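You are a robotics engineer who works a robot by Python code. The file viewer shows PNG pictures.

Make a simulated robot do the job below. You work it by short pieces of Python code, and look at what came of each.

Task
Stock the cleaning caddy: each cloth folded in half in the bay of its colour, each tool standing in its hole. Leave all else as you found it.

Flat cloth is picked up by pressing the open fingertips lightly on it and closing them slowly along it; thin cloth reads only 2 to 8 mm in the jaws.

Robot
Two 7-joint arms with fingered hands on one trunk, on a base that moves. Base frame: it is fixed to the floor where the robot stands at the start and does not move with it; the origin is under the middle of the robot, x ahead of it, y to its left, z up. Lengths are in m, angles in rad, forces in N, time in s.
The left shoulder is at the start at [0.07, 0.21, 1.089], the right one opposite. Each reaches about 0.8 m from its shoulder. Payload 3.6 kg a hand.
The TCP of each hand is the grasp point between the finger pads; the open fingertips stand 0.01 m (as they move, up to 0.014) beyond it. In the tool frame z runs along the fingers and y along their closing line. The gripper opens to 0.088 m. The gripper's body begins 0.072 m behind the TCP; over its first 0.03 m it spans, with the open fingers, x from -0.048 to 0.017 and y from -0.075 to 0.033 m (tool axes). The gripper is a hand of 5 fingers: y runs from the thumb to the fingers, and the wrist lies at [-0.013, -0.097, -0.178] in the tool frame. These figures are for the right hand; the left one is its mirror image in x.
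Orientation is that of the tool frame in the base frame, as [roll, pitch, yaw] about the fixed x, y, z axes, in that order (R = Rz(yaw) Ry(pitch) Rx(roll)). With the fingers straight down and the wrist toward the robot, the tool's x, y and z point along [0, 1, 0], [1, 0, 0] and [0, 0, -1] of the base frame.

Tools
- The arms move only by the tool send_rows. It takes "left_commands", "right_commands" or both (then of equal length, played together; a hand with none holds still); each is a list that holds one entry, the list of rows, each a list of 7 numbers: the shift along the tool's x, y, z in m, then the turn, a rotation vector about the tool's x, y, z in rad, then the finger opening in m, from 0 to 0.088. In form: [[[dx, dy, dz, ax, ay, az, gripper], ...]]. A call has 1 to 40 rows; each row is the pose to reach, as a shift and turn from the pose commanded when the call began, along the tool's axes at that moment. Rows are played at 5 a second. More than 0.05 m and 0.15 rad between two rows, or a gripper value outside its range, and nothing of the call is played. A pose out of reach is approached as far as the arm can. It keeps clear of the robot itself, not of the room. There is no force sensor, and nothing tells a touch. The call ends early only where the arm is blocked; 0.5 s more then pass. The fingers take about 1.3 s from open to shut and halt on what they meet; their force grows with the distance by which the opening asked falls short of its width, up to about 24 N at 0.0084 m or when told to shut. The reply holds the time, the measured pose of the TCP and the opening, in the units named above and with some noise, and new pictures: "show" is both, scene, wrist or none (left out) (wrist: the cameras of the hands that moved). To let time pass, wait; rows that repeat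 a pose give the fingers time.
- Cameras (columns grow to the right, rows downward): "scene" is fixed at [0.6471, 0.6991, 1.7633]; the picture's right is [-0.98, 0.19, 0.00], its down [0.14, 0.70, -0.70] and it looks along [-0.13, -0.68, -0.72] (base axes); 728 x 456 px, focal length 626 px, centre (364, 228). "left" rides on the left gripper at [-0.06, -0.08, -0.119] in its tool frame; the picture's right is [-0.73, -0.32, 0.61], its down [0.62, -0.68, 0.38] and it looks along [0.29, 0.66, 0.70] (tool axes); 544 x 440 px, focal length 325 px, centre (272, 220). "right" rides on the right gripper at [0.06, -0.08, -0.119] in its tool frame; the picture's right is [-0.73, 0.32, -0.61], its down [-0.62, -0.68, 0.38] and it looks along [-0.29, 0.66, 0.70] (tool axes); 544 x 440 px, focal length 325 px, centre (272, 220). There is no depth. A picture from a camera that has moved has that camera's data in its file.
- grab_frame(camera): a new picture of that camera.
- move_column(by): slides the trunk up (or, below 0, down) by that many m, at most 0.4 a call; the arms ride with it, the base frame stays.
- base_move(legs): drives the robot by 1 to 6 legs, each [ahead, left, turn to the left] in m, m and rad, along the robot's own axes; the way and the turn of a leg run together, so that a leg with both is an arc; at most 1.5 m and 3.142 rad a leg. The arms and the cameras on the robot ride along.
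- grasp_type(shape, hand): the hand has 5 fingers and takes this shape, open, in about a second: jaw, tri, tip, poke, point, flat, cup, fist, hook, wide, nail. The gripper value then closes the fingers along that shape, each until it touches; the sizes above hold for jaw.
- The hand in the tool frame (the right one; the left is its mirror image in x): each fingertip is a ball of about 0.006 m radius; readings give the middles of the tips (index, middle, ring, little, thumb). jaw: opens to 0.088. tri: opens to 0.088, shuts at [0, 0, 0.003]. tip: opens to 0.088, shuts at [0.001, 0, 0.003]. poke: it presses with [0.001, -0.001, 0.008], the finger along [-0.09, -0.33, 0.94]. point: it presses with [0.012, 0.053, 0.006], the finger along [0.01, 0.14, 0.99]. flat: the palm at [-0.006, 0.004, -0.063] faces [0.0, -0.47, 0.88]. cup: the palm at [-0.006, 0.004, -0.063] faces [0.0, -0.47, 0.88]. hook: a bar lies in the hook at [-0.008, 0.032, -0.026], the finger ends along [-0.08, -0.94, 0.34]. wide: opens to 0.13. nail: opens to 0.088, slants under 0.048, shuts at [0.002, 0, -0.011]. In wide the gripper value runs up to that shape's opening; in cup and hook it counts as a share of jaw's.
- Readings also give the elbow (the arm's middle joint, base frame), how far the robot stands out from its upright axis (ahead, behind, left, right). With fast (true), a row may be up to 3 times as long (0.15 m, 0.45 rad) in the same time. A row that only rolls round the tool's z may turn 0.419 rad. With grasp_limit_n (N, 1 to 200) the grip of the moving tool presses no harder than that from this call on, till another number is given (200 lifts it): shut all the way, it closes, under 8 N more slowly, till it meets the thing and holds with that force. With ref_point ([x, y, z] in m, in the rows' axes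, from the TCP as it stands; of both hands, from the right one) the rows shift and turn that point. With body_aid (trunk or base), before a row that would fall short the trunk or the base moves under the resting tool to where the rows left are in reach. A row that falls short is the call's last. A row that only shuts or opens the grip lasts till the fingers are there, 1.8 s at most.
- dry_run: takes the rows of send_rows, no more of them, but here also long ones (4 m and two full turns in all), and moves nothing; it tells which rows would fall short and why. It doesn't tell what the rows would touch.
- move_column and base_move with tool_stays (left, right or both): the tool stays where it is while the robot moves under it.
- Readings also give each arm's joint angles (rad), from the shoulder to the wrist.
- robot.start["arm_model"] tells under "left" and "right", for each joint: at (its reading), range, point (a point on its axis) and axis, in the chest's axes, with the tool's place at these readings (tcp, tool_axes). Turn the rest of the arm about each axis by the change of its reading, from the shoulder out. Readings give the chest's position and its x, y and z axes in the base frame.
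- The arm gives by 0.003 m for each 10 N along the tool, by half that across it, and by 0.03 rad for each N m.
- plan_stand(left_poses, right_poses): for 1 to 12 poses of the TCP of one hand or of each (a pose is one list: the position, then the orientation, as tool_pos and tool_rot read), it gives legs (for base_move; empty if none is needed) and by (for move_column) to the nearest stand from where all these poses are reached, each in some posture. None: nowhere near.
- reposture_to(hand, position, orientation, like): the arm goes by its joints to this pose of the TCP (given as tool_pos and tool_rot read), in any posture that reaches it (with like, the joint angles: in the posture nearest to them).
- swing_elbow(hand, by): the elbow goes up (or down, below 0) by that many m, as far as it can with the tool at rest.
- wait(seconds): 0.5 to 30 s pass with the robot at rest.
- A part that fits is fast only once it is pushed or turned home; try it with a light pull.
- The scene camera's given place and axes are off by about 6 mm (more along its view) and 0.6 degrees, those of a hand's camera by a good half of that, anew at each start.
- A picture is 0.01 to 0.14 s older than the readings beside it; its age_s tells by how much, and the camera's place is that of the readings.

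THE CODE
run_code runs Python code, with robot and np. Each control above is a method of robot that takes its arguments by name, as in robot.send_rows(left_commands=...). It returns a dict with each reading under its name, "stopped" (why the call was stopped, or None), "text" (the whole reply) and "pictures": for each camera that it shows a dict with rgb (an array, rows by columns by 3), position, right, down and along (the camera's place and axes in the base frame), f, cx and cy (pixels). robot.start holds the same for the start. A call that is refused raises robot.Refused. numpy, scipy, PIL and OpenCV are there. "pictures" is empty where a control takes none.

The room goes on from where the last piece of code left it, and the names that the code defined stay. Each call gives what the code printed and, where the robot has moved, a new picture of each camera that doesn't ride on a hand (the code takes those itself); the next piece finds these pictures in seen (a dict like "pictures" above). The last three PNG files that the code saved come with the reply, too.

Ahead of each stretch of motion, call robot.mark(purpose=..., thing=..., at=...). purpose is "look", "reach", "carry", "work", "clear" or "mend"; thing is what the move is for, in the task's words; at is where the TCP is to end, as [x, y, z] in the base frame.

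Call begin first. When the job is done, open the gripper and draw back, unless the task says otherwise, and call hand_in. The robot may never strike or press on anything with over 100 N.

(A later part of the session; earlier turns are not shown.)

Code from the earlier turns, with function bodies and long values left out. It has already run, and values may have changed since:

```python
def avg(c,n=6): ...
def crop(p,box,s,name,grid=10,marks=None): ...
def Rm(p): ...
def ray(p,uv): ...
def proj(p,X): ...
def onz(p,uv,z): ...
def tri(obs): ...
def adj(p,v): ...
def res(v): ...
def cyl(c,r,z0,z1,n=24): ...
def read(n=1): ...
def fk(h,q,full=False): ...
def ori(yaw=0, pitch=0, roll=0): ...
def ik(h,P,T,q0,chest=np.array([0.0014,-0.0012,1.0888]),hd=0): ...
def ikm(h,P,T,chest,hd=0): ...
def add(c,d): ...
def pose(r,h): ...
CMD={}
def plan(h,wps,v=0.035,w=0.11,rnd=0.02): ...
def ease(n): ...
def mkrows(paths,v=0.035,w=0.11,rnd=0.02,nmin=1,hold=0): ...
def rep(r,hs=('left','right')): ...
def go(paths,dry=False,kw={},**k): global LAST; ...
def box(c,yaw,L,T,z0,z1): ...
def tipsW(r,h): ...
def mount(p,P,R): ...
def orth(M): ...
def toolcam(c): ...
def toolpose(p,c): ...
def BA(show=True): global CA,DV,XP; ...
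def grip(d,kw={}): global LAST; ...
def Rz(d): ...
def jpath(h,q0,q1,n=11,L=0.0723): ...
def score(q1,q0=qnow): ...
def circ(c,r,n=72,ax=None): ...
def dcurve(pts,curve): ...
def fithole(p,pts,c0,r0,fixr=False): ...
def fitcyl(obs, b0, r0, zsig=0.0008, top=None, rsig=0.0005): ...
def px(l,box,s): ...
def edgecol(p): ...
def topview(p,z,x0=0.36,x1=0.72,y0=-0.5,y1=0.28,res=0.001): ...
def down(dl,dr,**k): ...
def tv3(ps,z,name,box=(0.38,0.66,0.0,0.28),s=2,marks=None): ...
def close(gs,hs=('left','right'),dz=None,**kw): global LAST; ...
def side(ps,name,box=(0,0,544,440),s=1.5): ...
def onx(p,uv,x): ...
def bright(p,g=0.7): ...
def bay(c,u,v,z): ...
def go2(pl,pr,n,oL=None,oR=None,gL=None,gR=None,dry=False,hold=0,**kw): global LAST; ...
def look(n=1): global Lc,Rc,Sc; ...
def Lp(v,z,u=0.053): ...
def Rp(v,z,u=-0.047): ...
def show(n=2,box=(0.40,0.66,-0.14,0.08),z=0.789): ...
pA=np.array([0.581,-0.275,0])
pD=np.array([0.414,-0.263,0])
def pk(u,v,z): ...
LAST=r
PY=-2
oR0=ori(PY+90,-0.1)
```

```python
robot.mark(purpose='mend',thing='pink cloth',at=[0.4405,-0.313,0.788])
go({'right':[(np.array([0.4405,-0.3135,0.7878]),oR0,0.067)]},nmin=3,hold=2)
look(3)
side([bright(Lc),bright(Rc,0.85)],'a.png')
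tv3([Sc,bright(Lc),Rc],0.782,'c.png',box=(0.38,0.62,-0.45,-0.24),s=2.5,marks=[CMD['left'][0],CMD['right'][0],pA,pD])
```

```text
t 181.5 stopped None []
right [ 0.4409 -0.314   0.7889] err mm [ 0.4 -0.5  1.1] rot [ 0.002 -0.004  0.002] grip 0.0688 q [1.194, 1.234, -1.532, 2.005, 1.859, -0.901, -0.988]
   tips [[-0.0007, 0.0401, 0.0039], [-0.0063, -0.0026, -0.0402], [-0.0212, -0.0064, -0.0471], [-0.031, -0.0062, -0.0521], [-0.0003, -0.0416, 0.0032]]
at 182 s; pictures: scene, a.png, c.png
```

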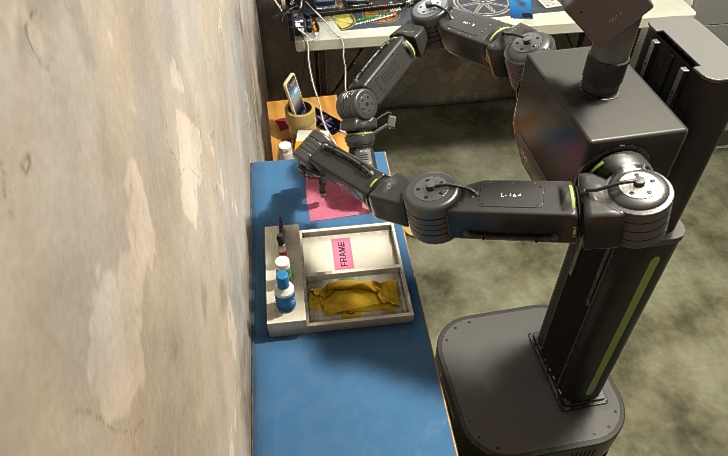

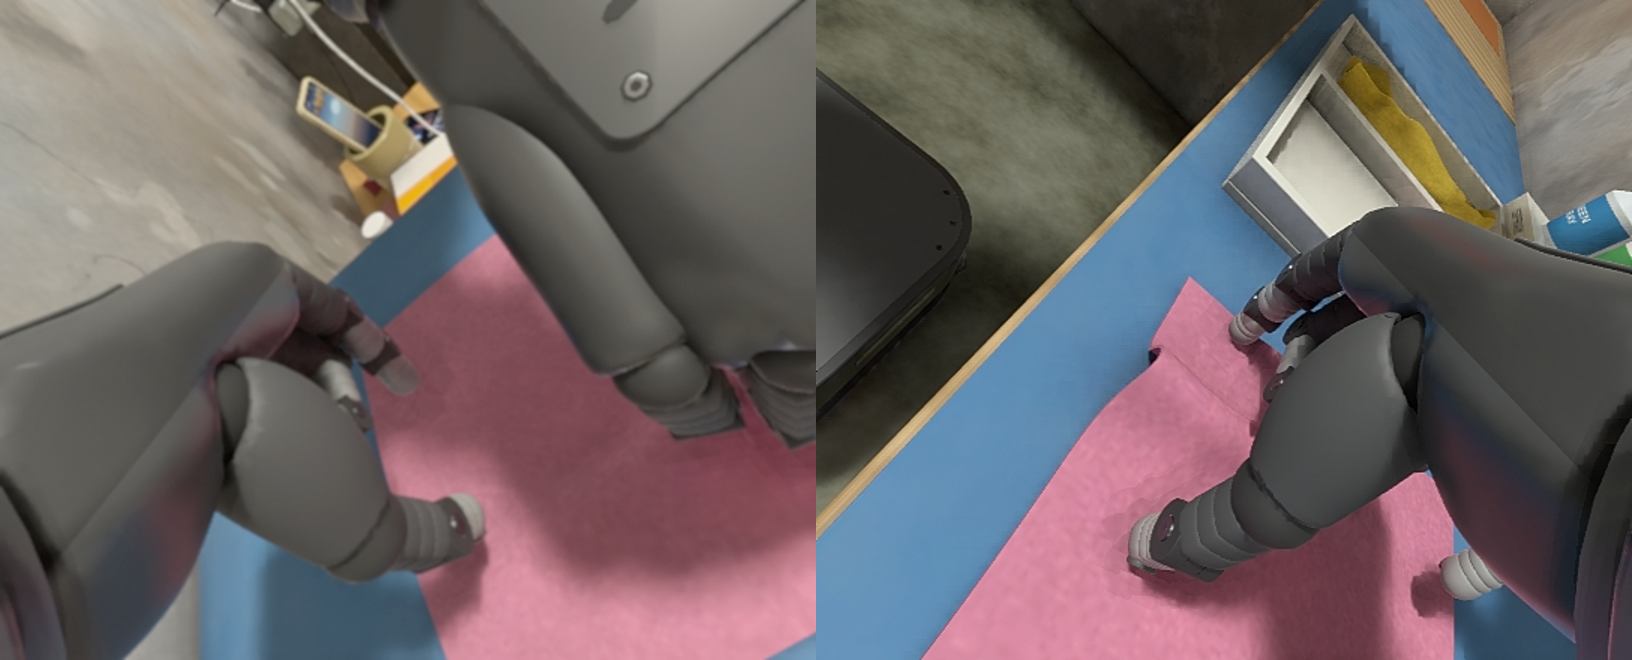

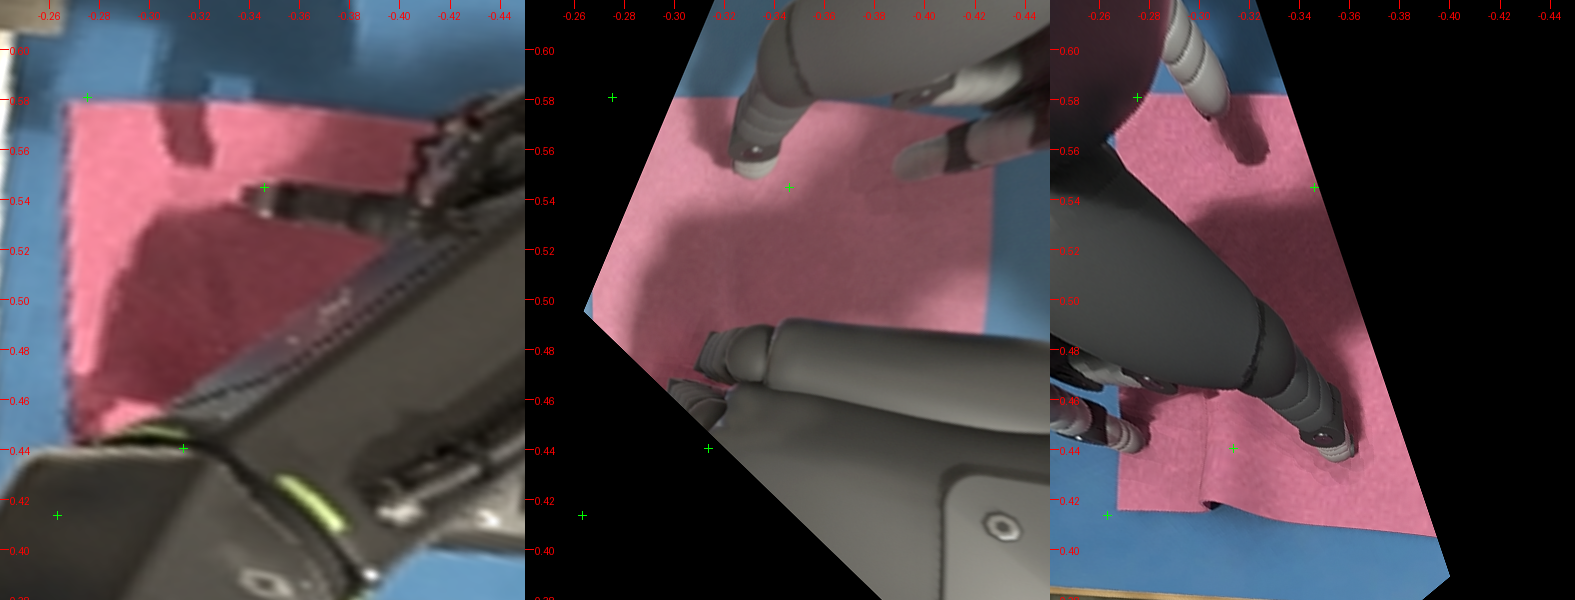

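```python
PY=-3.5
tl=np.array([0.5495,-0.3472,0.7855]);tr=np.array([0.4395,-0.3415,0.7855])
oL=ori(PY-90,1.1);oR=ori(PY+90,1.1)
robot.mark(purpose='reach',thing='pink cloth',at=[float(x) for x in tr])
go({'right':[(np.array([0.4405,-0.316,0.803]),oR,0.067),(tr+[0,0,0.02],oR,0.04)],'left':[(tl+[0,0,0.02],oL,0.04)]},nmin=6,rnd=0.006,hold=1)
go2([tl],[tr],4,hold=1)
look(3)
side([bright(Lc),bright(Rc,0.85)],'a.png')
tv3([Sc,bright(Lc),Rc],0.782,'c.png',box=(0.38,0.62,-0.45,-0.24),s=2.5,marks=[CMD['left'][0],CMD['right'][0]])
```

```text
t 184.0 stopped None []
right [ 0.4395 -0.3421  0.8062] err mm [ 0.  -0.6  0.7] rot [0.002 0.003 0.001] grip 0.0393 q [1.192, 1.314, -1.491, 1.993, 1.953, -0.944, -1.068]
   tips [[0.0003, 0.026, 0.0025], [-0.0063, -0.0026, -0.0402], [-0.0212, -0.0064, -0.0471], [-0.031, -0.0062, -0.0521], [-0.0009, -0.0272, 0.0028]]
left [ 0.5486 -0.3477  0.8074] err mm [-0.9 -0.5  1.9] rot [0.001 0.001 0.002] grip 0.0393 q [1.349, -0.344, -1.585, 0.63, 1.876, -0.934, -0.831]
   tips [[-0.0007, 0.026, 0.0028], [0.007, -0.0024, -0.0387], [0.0209, -0.006, -0.0465], [0.0306, -0.007, -0.0523], [0.0002, -0.0264, 0.0008]]
t 185.4 stopped None []
left [ 0.548  -0.3473  0.79  ] err mm [-1.5 -0.1  4.5] rot [ 0.004 -0.     0.002] grip 0.0398 q [1.309, -0.384, -1.576, 0.543, 1.869, -0.934, -0.892]
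   tips [[-0.0007, 0.026, 0.0028], [0.0082, -0.0027, -0.0401], [0.0209, -0.006, -0.0465], [0.0306, -0.007, -0.0523], [-0.0007, -0.0258, 0.0017]]
right [ 0.4397 -0.3414  0.7904] err mm [0.2 0.1 4.9] rot [-0.004  0.002  0.   ] grip 0.0409 q [1.161, 1.295, -1.503, 1.97, 1.93, -0.918, -1.084]
   tips [[0.0003, 0.026, 0.0025], [-0.0063, -0.0026, -0.0402], [-0.0212, -0.0064, -0.0471], [-0.031, -0.0062, -0.0521], [0.0, -0.0266, 0.0015]]
at 185 s; pictures: scene, a.png, c.png
```

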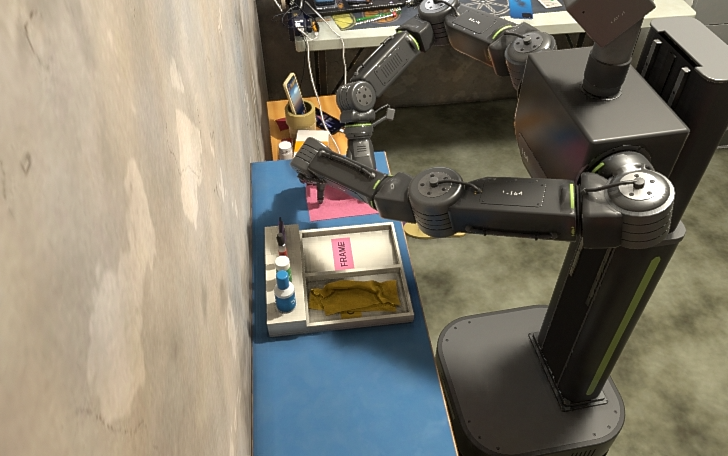

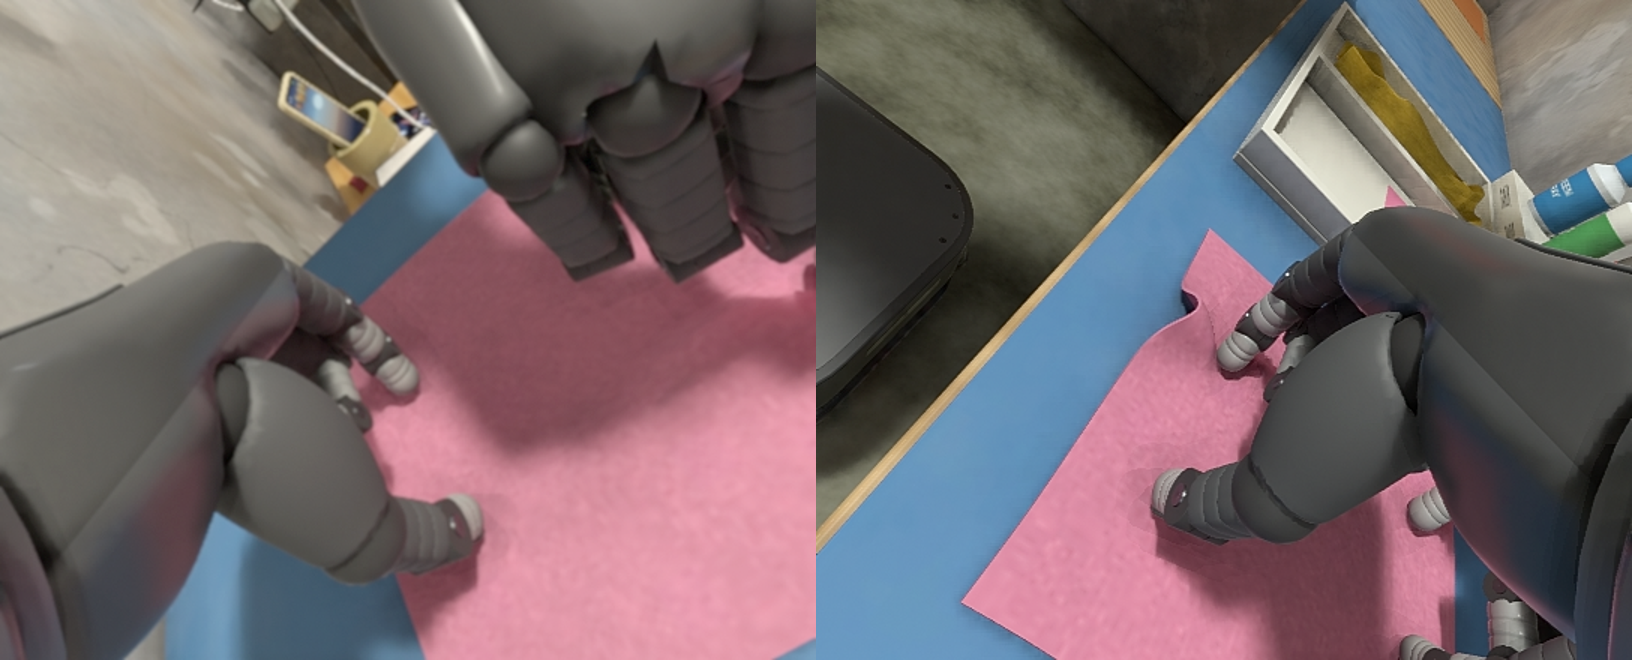

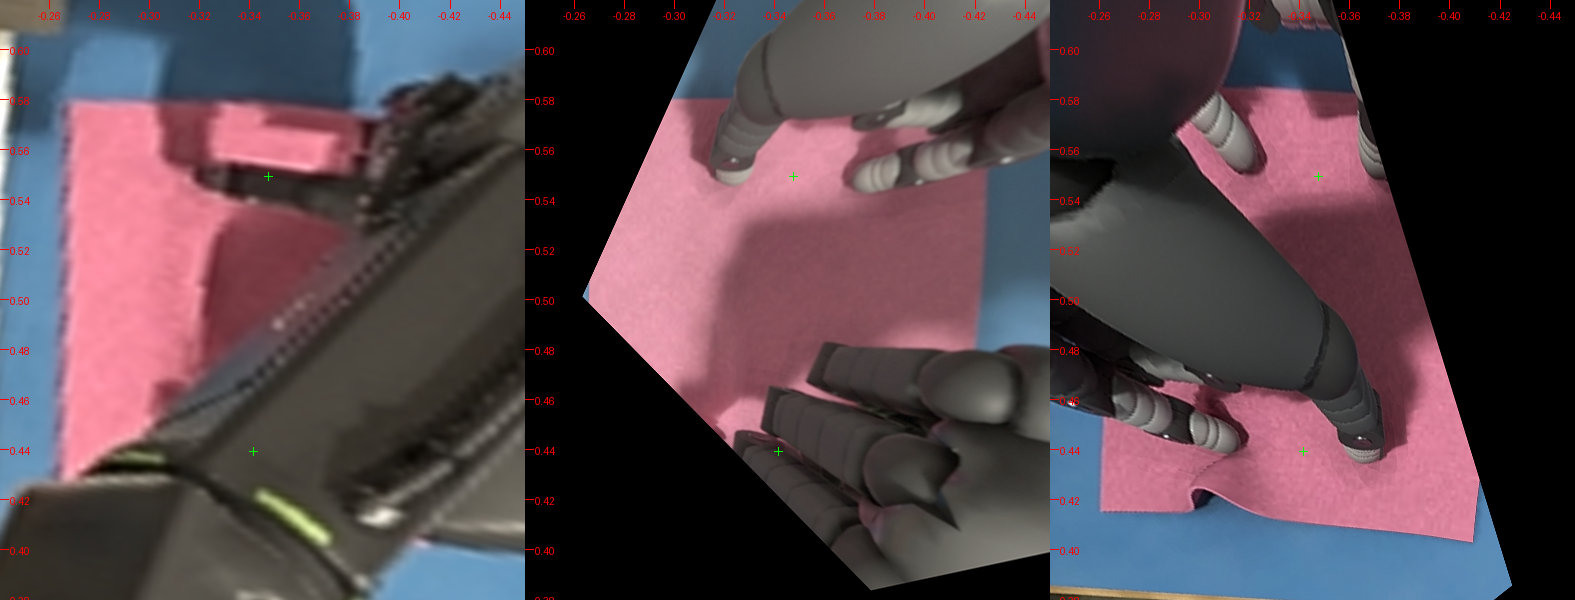

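```python
look(4)
tv3([Sc,bright(Lc),Rc],0.785,'c.png',box=(0.39,0.60,-0.44,-0.25),s=3,marks=[CMD['left'][0],CMD['right'][0]])
for nm,uv in (('C',((962-816)/1.5,602/1.5)),('Cedge',((1056-816)/1.5,659/1.5)),('D',((1210-816)/1.5,228/1.5)),('Dedge',((1272-816)/1.5,288/1.5))):
    print(nm,onz(Rc,uv,0.785),onz(Rc,uv,0.783))
for nm,uv in (('B',(365/1.5,303/1.5)),('B2',(483/1.5,196/1.5)),('+y',(778/1.5,659/1.5)),('+y2',(815/1.5,639/1.5))):
    print(nm,onz(Lc,uv,0.785),onz(Lc,uv,0.783))
```

```text
C [ 0.4028 -0.4091  0.785 ] [ 0.4032 -0.4089  0.783 ]
Cedge [ 0.4267 -0.4118  0.785 ] [ 0.4275 -0.4117  0.783 ]
D [ 0.4148 -0.2635  0.785 ] [ 0.4154 -0.261   0.783 ]
Dedge [ 0.4512 -0.2668  0.785 ] [ 0.4524 -0.2644  0.783 ]
B [ 0.548  -0.4199  0.785 ] [ 0.5489 -0.4223  0.783 ]
B2 [ 0.4843 -0.4155  0.785 ] [ 0.4842 -0.4179  0.783 ]
+y [ 0.5064 -0.2653  0.785 ] [ 0.5067 -0.2653  0.783 ]
+y2 [ 0.4992 -0.2653  0.785 ] [ 0.4993 -0.2652  0.783 ]
at 185 s; pictures: c.png
```

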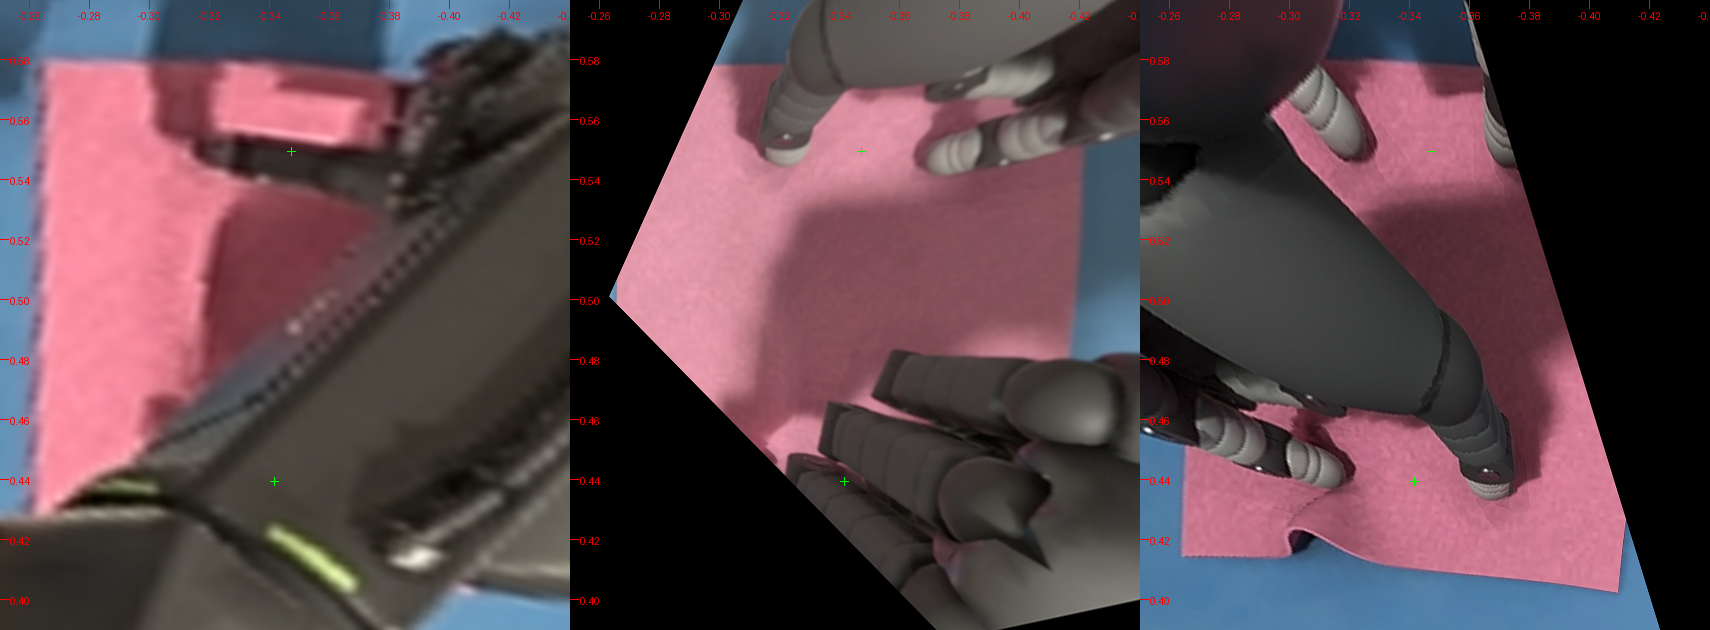

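```python
tl0,tr0=tl.copy(),tr.copy()
tl=tl0+[0.001,0.0048,0.0003];tr=tr0+[0,0.006,0.0003]
robot.mark(purpose='reach',thing='pink cloth',at=[float(x) for x in tr])
go2([tl0+[0,0,0.010],tl+[0,0,0.010],tl],[tr0+[0,0,0.010],tr+[0,0,0.010],tr],7,hold=1)
look(2)
tv3([bright(Lc),Rc],0.785,'b.png',box=(0.39,0.60,-0.44,-0.25),s=3,marks=[CMD['left'][0],CMD['right'][0]])
close([0.035,0.03,0.025,0.02],grasp_limit_n=15)
r=robot.wait(seconds=0.5) if False else None
look(1)
side([bright(Lc),bright(Rc,0.85)],'a.png')
tv3([bright(Lc),Rc],0.785,'c.png',box=(0.39,0.60,-0.44,-0.25),s=3,marks=[CMD['left'][0],CMD['right'][0]])
```

```text
t 187.6 stopped None []
left [ 0.548  -0.3421  0.7897] err mm [-2.5  0.3  3.9] rot [ 0.003 -0.     0.002] grip 0.0398 q [1.307, -0.346, -1.574, 0.602, 1.852, -0.927, -0.866]
   tips [[-0.0007, 0.026, 0.0028], [0.0082, -0.0027, -0.0401], [0.0209, -0.006, -0.0465], [0.0306, -0.007, -0.0523], [-0.0007, -0.0258, 0.0017]]
right [ 0.4383 -0.3338  0.7895] err mm [-1.2  1.7  3.7] rot [-0.007  0.002  0.001] grip 0.0407 q [1.157, 1.285, -1.496, 1.981, 1.911, -0.913, -1.056]
   tips [[0.0003, 0.026, 0.0025], [-0.0063, -0.0026, -0.0402], [-0.0212, -0.0064, -0.0471], [-0.031, -0.0062, -0.0521], [0.0006, -0.0274, 0.0036]]
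t 189.8 stopped None []
left [ 0.5483 -0.3415  0.7873] err mm [-2.2  0.9  1.5] rot [-0.002  0.     0.002] grip 0.015 q [1.306, -0.342, -1.574, 0.609, 1.852, -0.922, -0.866]
   tips [[-0.002, 0.008, 0.0008], [0.0068, -0.0026, -0.0469], [0.0209, -0.0072, -0.0518], [0.0305, -0.0069, -0.0568], [-0.0008, -0.0055, 0.0005]]
right [ 0.4393 -0.3333  0.7878] err mm [-0.2  2.2  2. ] rot [-0.001  0.001  0.001] grip 0.0152 q [1.152, 1.285, -1.496, 1.979, 1.918, -0.908, -1.065]
   tips [[0.0008, 0.0086, 0.0011], [-0.0071, -0.0038, -0.0407], [-0.021, -0.0062, -0.0485], [-0.0304, -0.007, -0.0533], [0.0011, -0.0089, 0.0011]]
at 190 s; pictures: scene, b.png, a.png, c.png
```

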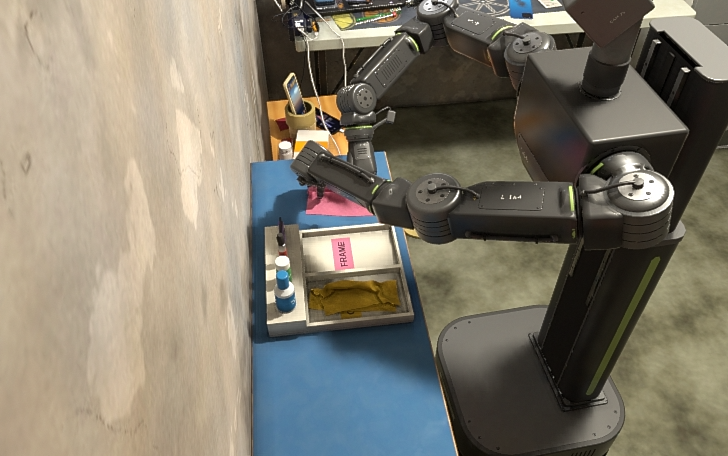

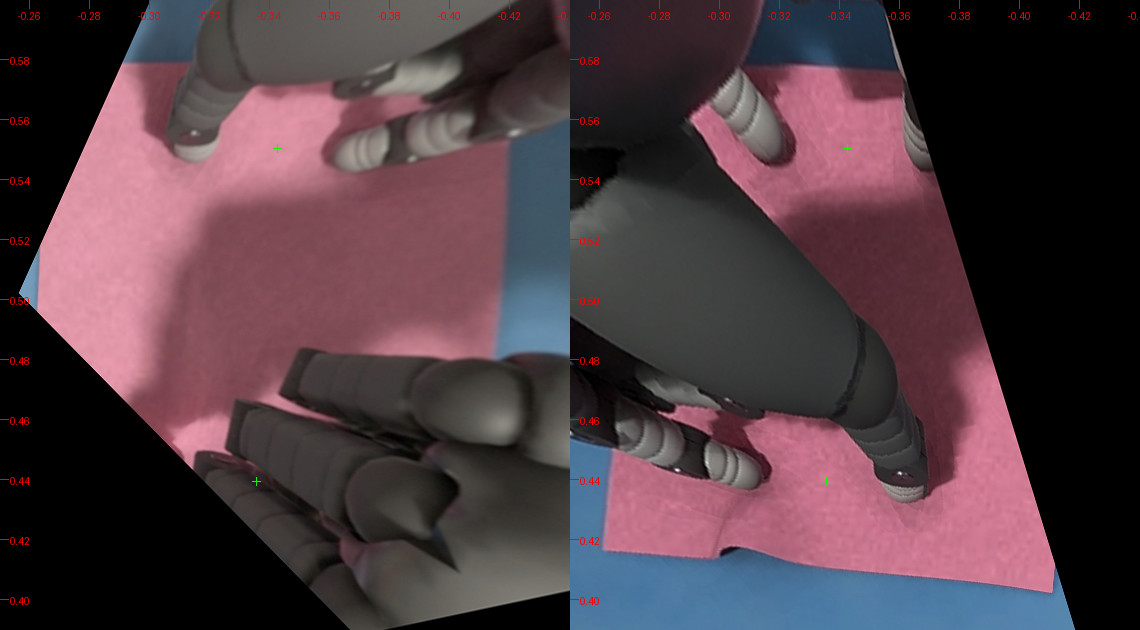

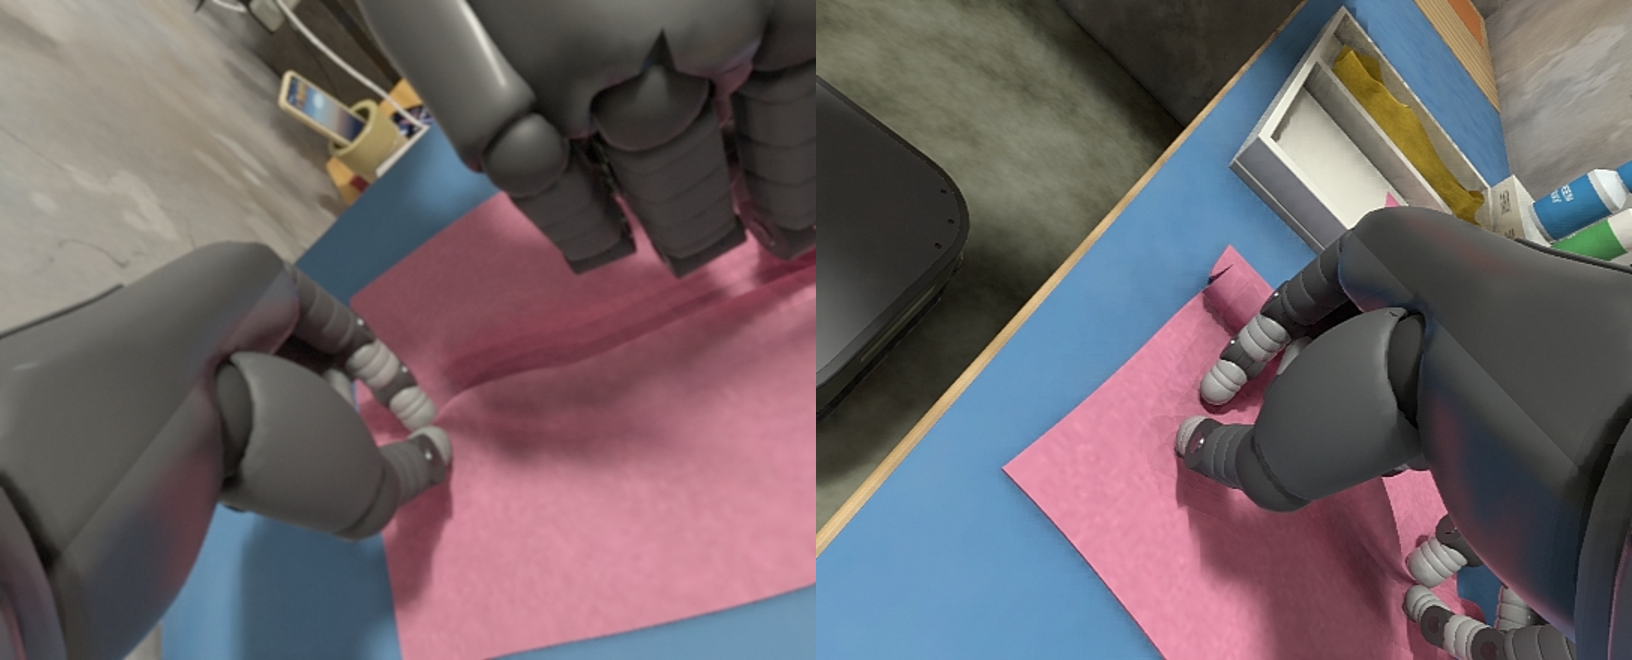

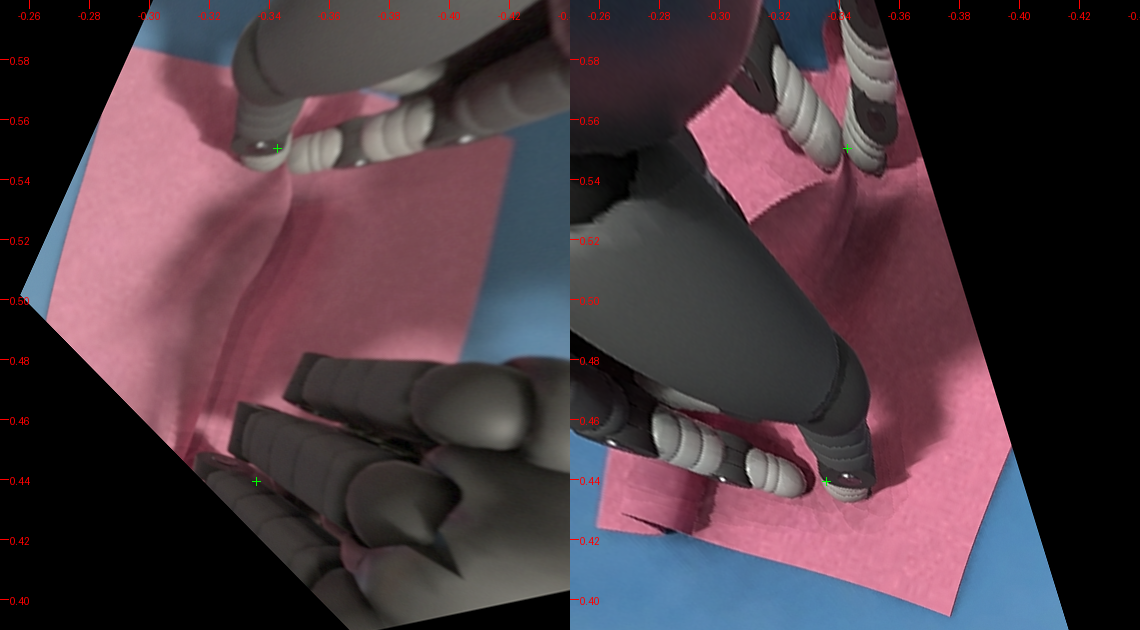

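```python
look(4)
crop(bright(Lc),(200,160,544,440),3,'a.png',grid=20)
crop(bright(Rc,0.9),(110,140,470,440),3,'b.png',grid=20)
tv3([Sc,bright(Lc),Rc],0.785,'c.png',box=(0.38,0.60,-0.44,-0.25),s=3,marks=[CMD['left'][0],CMD['right'][0]])
r=robot.grab_frame(camera='scene');print(r['text']);print(LAST['text'])
```

```text
taken
clock: 189.8
left_tool_pos: [0.5483, -0.3415, 0.7873]
left_tool_rot: [3.12, 0.0, -0.059]
left_grip_width: 0.015
left_shape: tip
left_fingertips: [[-0.002, 0.008, 0.0008], [0.0068, -0.0026, -0.0469], [0.0209, -0.0072, -0.0518], [0.0305, -0.0069, -0.0568], [-0.0008, -0.0055, 0.0005]]
left_joint angles: [1.306, -0.342, -1.574, 0.609, 1.852, -0.922, -0.866]
left_elbow: [0.3775, -0.0207, 1.0151]
right_tool_pos: [0.4393, -0.3333, 0.7878]
right_tool_rot: [3.123, -0.001, 3.082]
right_grip_width: 0.0152
right_shape: tip
right_fingertips: [[0.0008, 0.0086, 0.0011], [-0.0071, -0.0038, -0.0407], [-0.021, -0.0062, -0.0485], [-0.0304, -0.007, -0.0533], [0.0011, -0.0089, 0.0011]]
right_joint angles: [1.152, 1.285, -1.496, 1.979, 1.918, -0.908, -1.065]
right_elbow: [0.2141, -0.5975, 1.0456]
left joints allow a turn about the tool's z of: [0.0, -0.349]
right joints allow a turn about the tool's z of: [1.745, -1.571]
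trunk travel left (down, up): [-0.625, 0.315]
robot x, y, heading: [0.0392, -0.0993, -0.004]
stands out: [0.582, 0.267, 0.277, 0.564]
chest position: [0.0416, -0.1021, 1.0896]
chest axes: [[1.0, -0.0017, -0.0017], [0.0017, 1.0, 0.0013], [0.0017, -0.0013, 1.0]]
at 190 s; pictures: a.png, b.png, c.png
```

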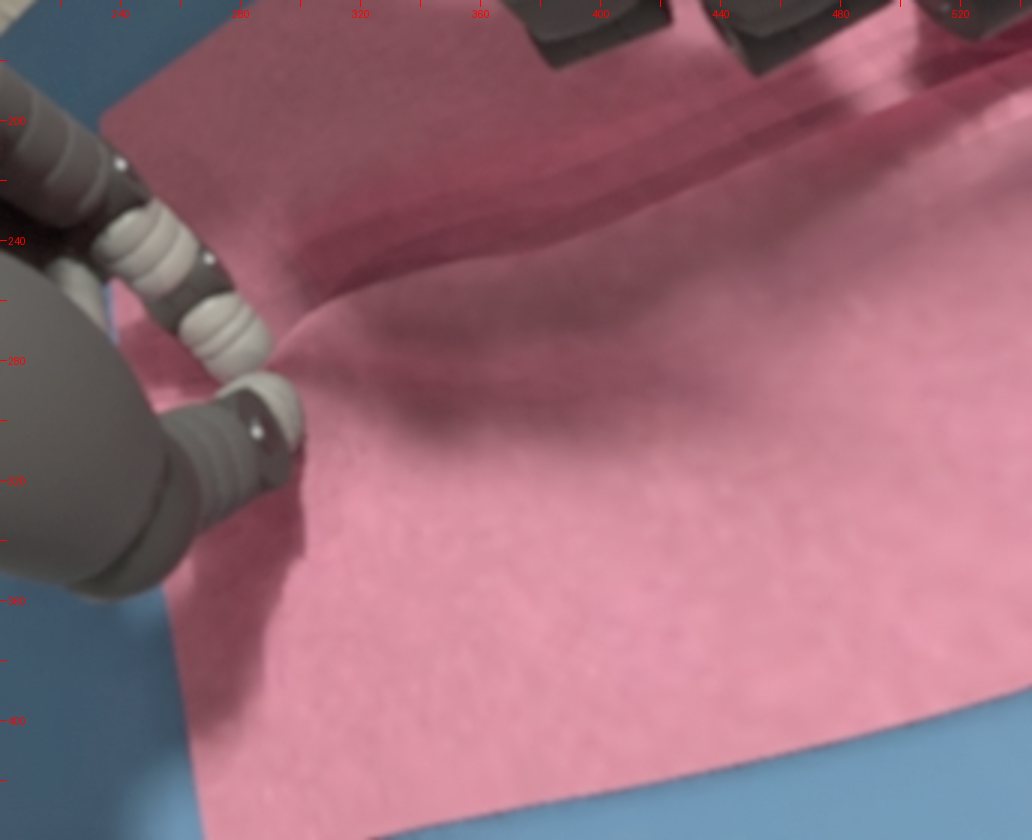

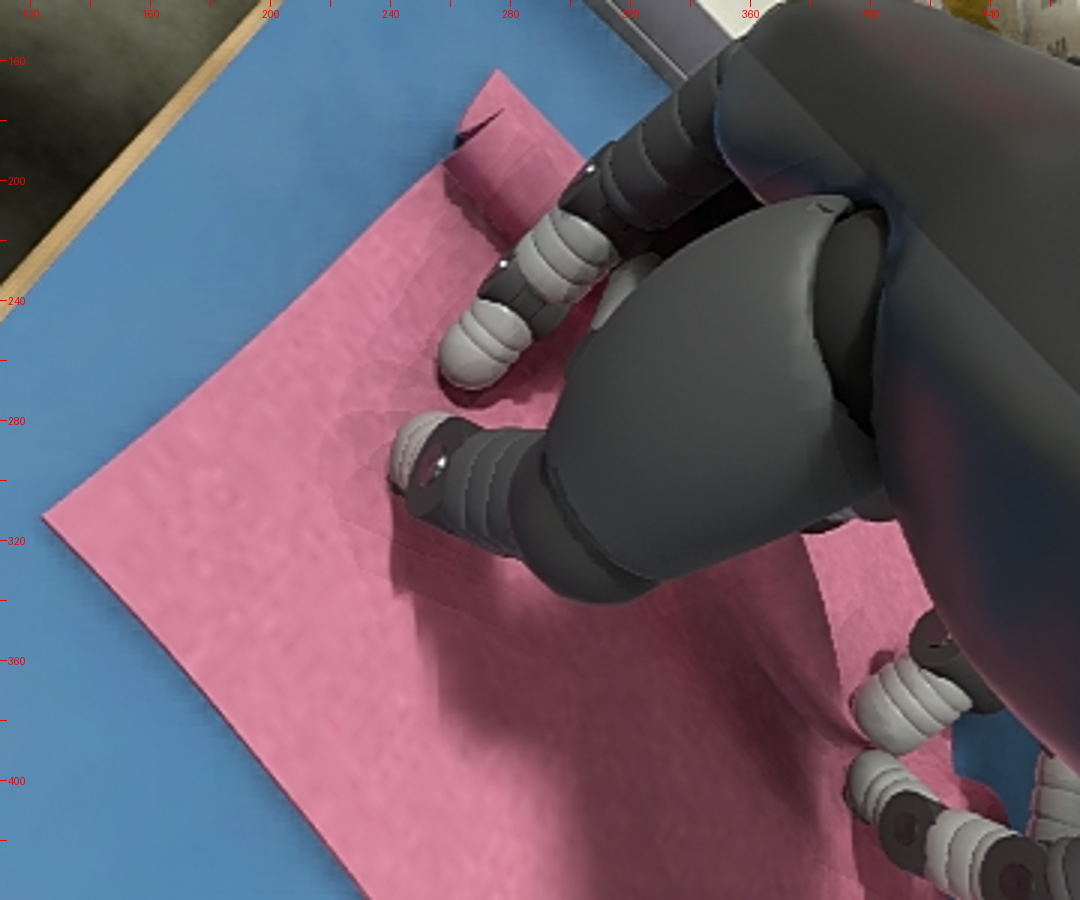

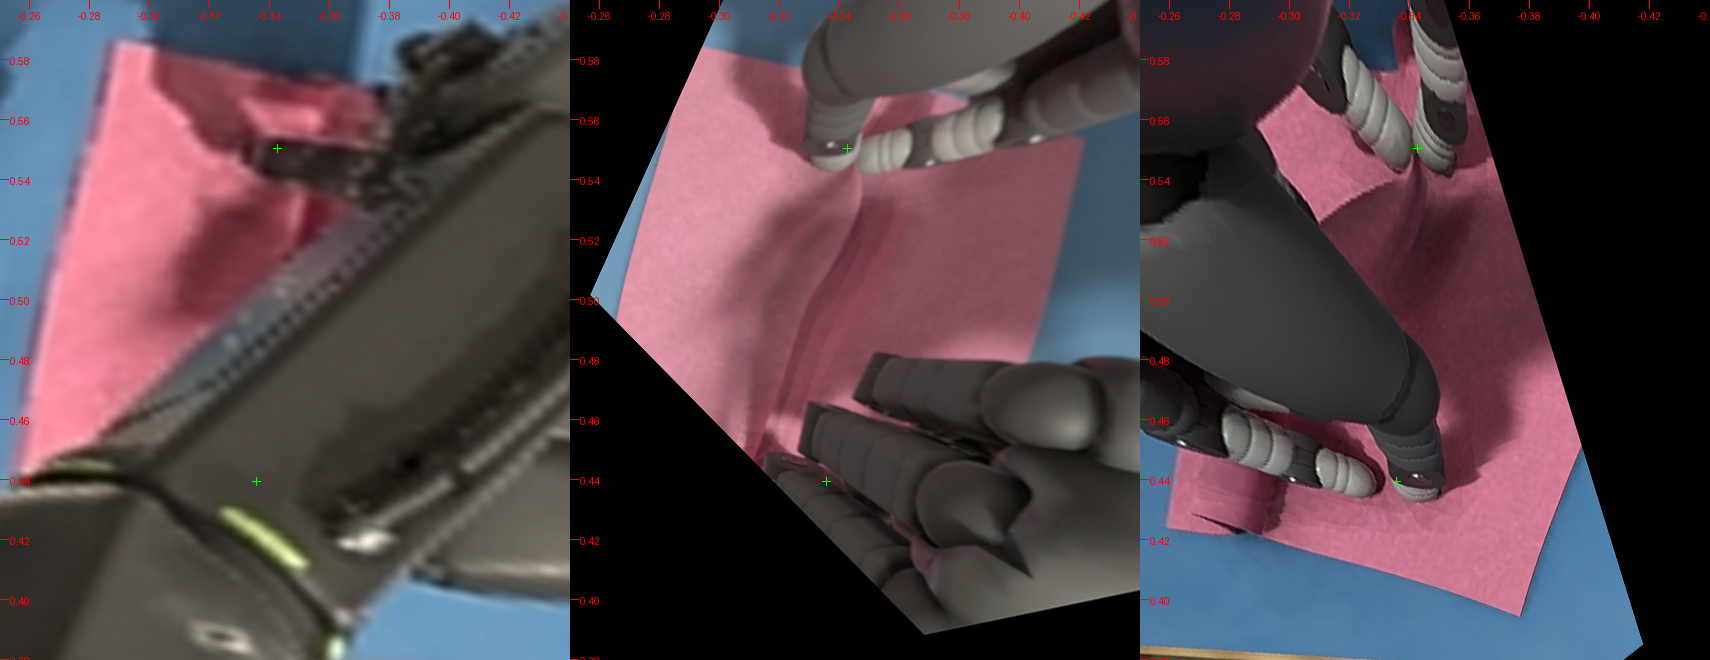

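```python
robot.mark(purpose='reach',thing='pink cloth',at=[float(x) for x in tl+[0,0,0.024]])
close([0.01,0.0,0.0],hs=('left',))
go({'left':[(tl+[-0.002,0,0.024],oL,0.0)]},nmin=5)
look(3)
crop(bright(Lc),(200,160,544,440),3,'a.png',grid=20)
crop(bright(Rc,0.9),(110,140,470,440),3,'b.png',grid=20)
tv3([Sc,bright(Lc),Rc],0.785,'c.png',box=(0.38,0.60,-0.44,-0.25),s=3,marks=[CMD['left'][0],CMD['right'][0]])
```

```text
t 191.3 stopped None []
left [ 0.5495 -0.3414  0.7886] err mm [-1.   1.   2.8] rot [-0.002  0.     0.002] grip 0.0088 q [1.304, -0.347, -1.573, 0.597, 1.852, -0.925, -0.871]
   tips [[-0.0013, 0.0074, 0.002], [0.0065, -0.0023, -0.0489], [0.0208, -0.0038, -0.0549], [0.0312, -0.0048, -0.0593], [-0.0007, -0.0041, 0.0]]
t 193.7 stopped None []
left [ 0.5467 -0.3439  0.8098] err mm [-1.8 -1.5  0. ] rot [-0.002  0.     0.   ] grip 0.0086 q [1.37, -0.321, -1.627, 0.674, 1.915, -0.915, -0.813]
   tips [[-0.0013, 0.0074, 0.002], [0.0065, -0.0023, -0.0489], [0.0208, -0.0038, -0.0549], [0.0312, -0.0048, -0.0593], [-0.0007, -0.0041, 0.0]]
at 194 s; pictures: scene, a.png, b.png, c.png
```

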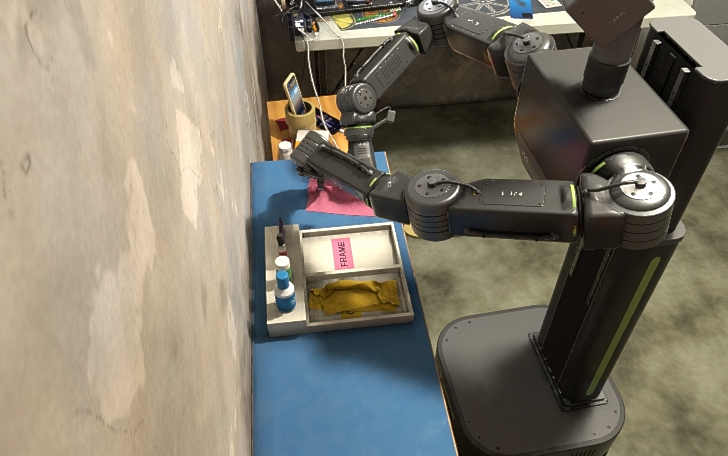

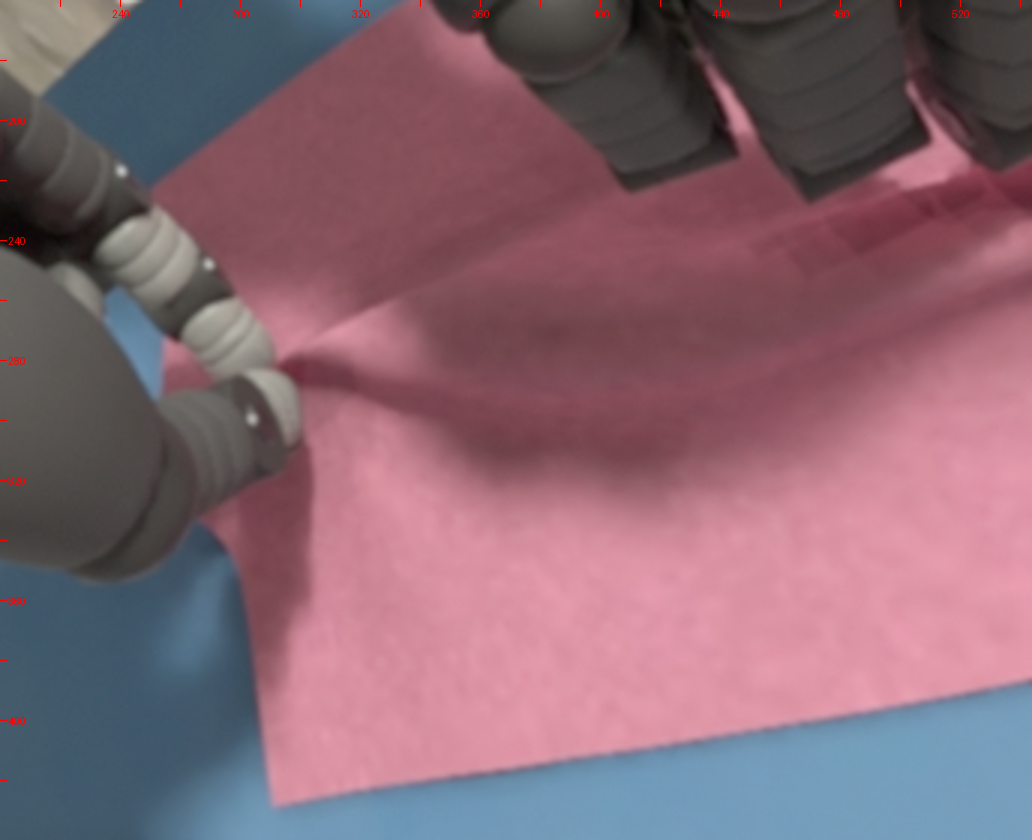

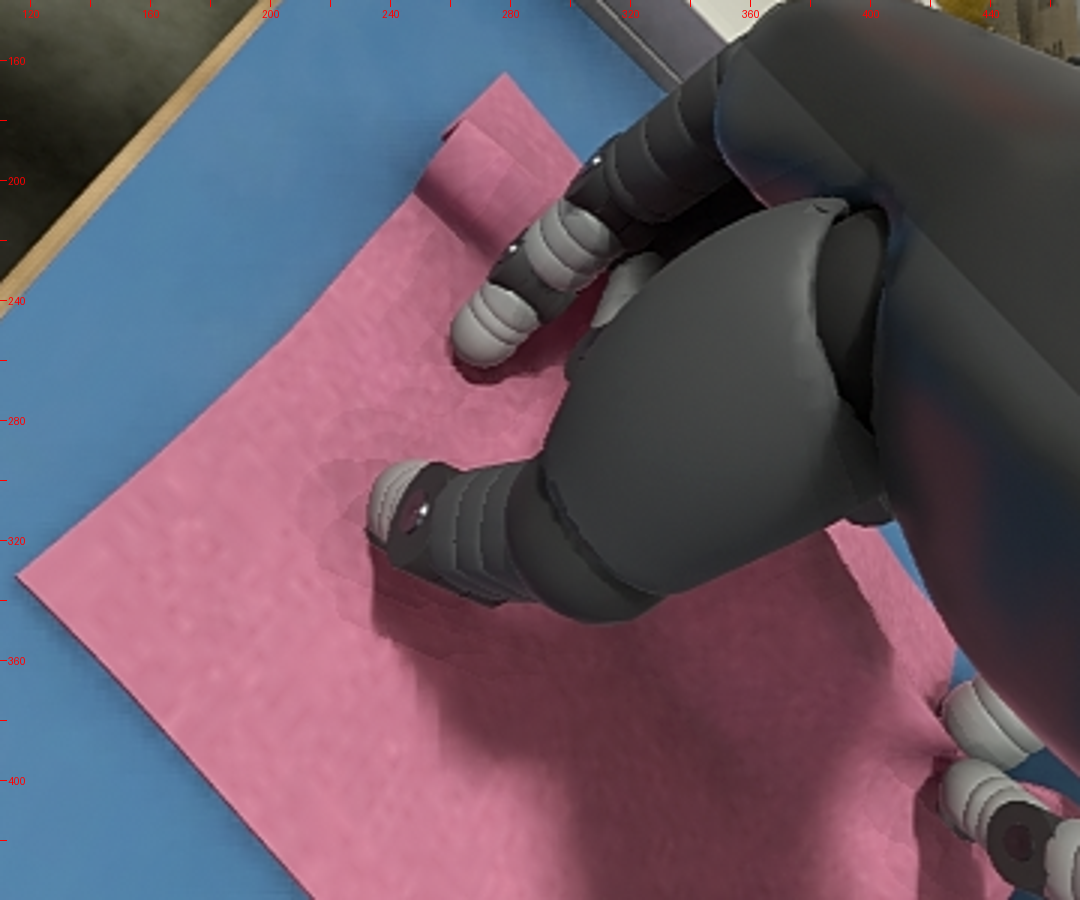

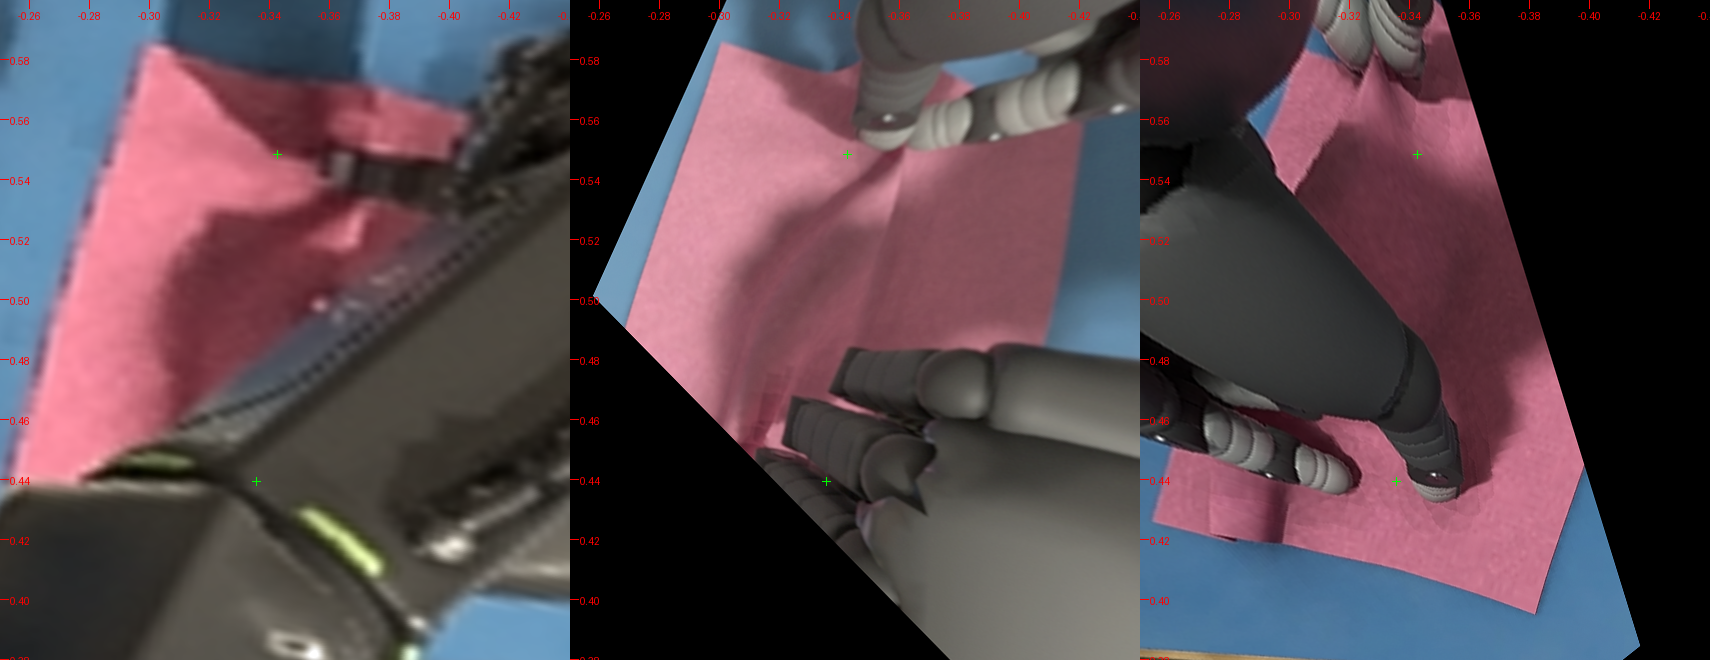

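```python
robot.mark(purpose='reach',thing='pink cloth',at=[0.445,-0.305,0.812])
go2([[0.5485,-0.338,0.812],[0.55,-0.322,0.814]],[[0.4395,-0.3355,0.808],[0.445,-0.305,0.812]],7,oR=ori(82,0.5),gR=0.043,hold=1)
look(3)
crop(bright(Lc),(200,160,544,440),3,'a.png',grid=20)
crop(bright(Rc,0.9),(110,160,470,440),3,'b.png',grid=20)
tv3([Sc,bright(Lc),Rc],0.785,'c.png',box=(0.38,0.60,-0.43,-0.24),s=3,marks=[CMD['left'][0],CMD['right'][0]])
```

```text
t 196.2 stopped None []
left [ 0.5505 -0.3212  0.8149] err mm [0.5 0.8 0.9] rot [-0.     0.002  0.002] grip 0.0086 q [1.391, -0.215, -1.63, 0.831, 1.894, -0.901, -0.752]
   tips [[-0.0013, 0.0074, 0.002], [0.0065, -0.0023, -0.0489], [0.0208, -0.0038, -0.0549], [0.0312, -0.0048, -0.0593], [-0.0007, -0.0041, 0.0]]
right [ 0.4449 -0.3045  0.8135] err mm [-0.1  0.5  1.5] rot [ 0.001 -0.001  0.004] grip 0.0426 q [1.262, 1.253, -1.545, 2.065, 1.822, -0.873, -0.817]
   tips [[-0.0004, 0.0282, 0.004], [-0.0069, -0.003, -0.0401], [-0.0203, -0.005, -0.0471], [-0.0317, -0.0067, -0.0526], [0.0, -0.0286, 0.0016]]
at 196 s; pictures: scene, a.png, b.png, c.png
```

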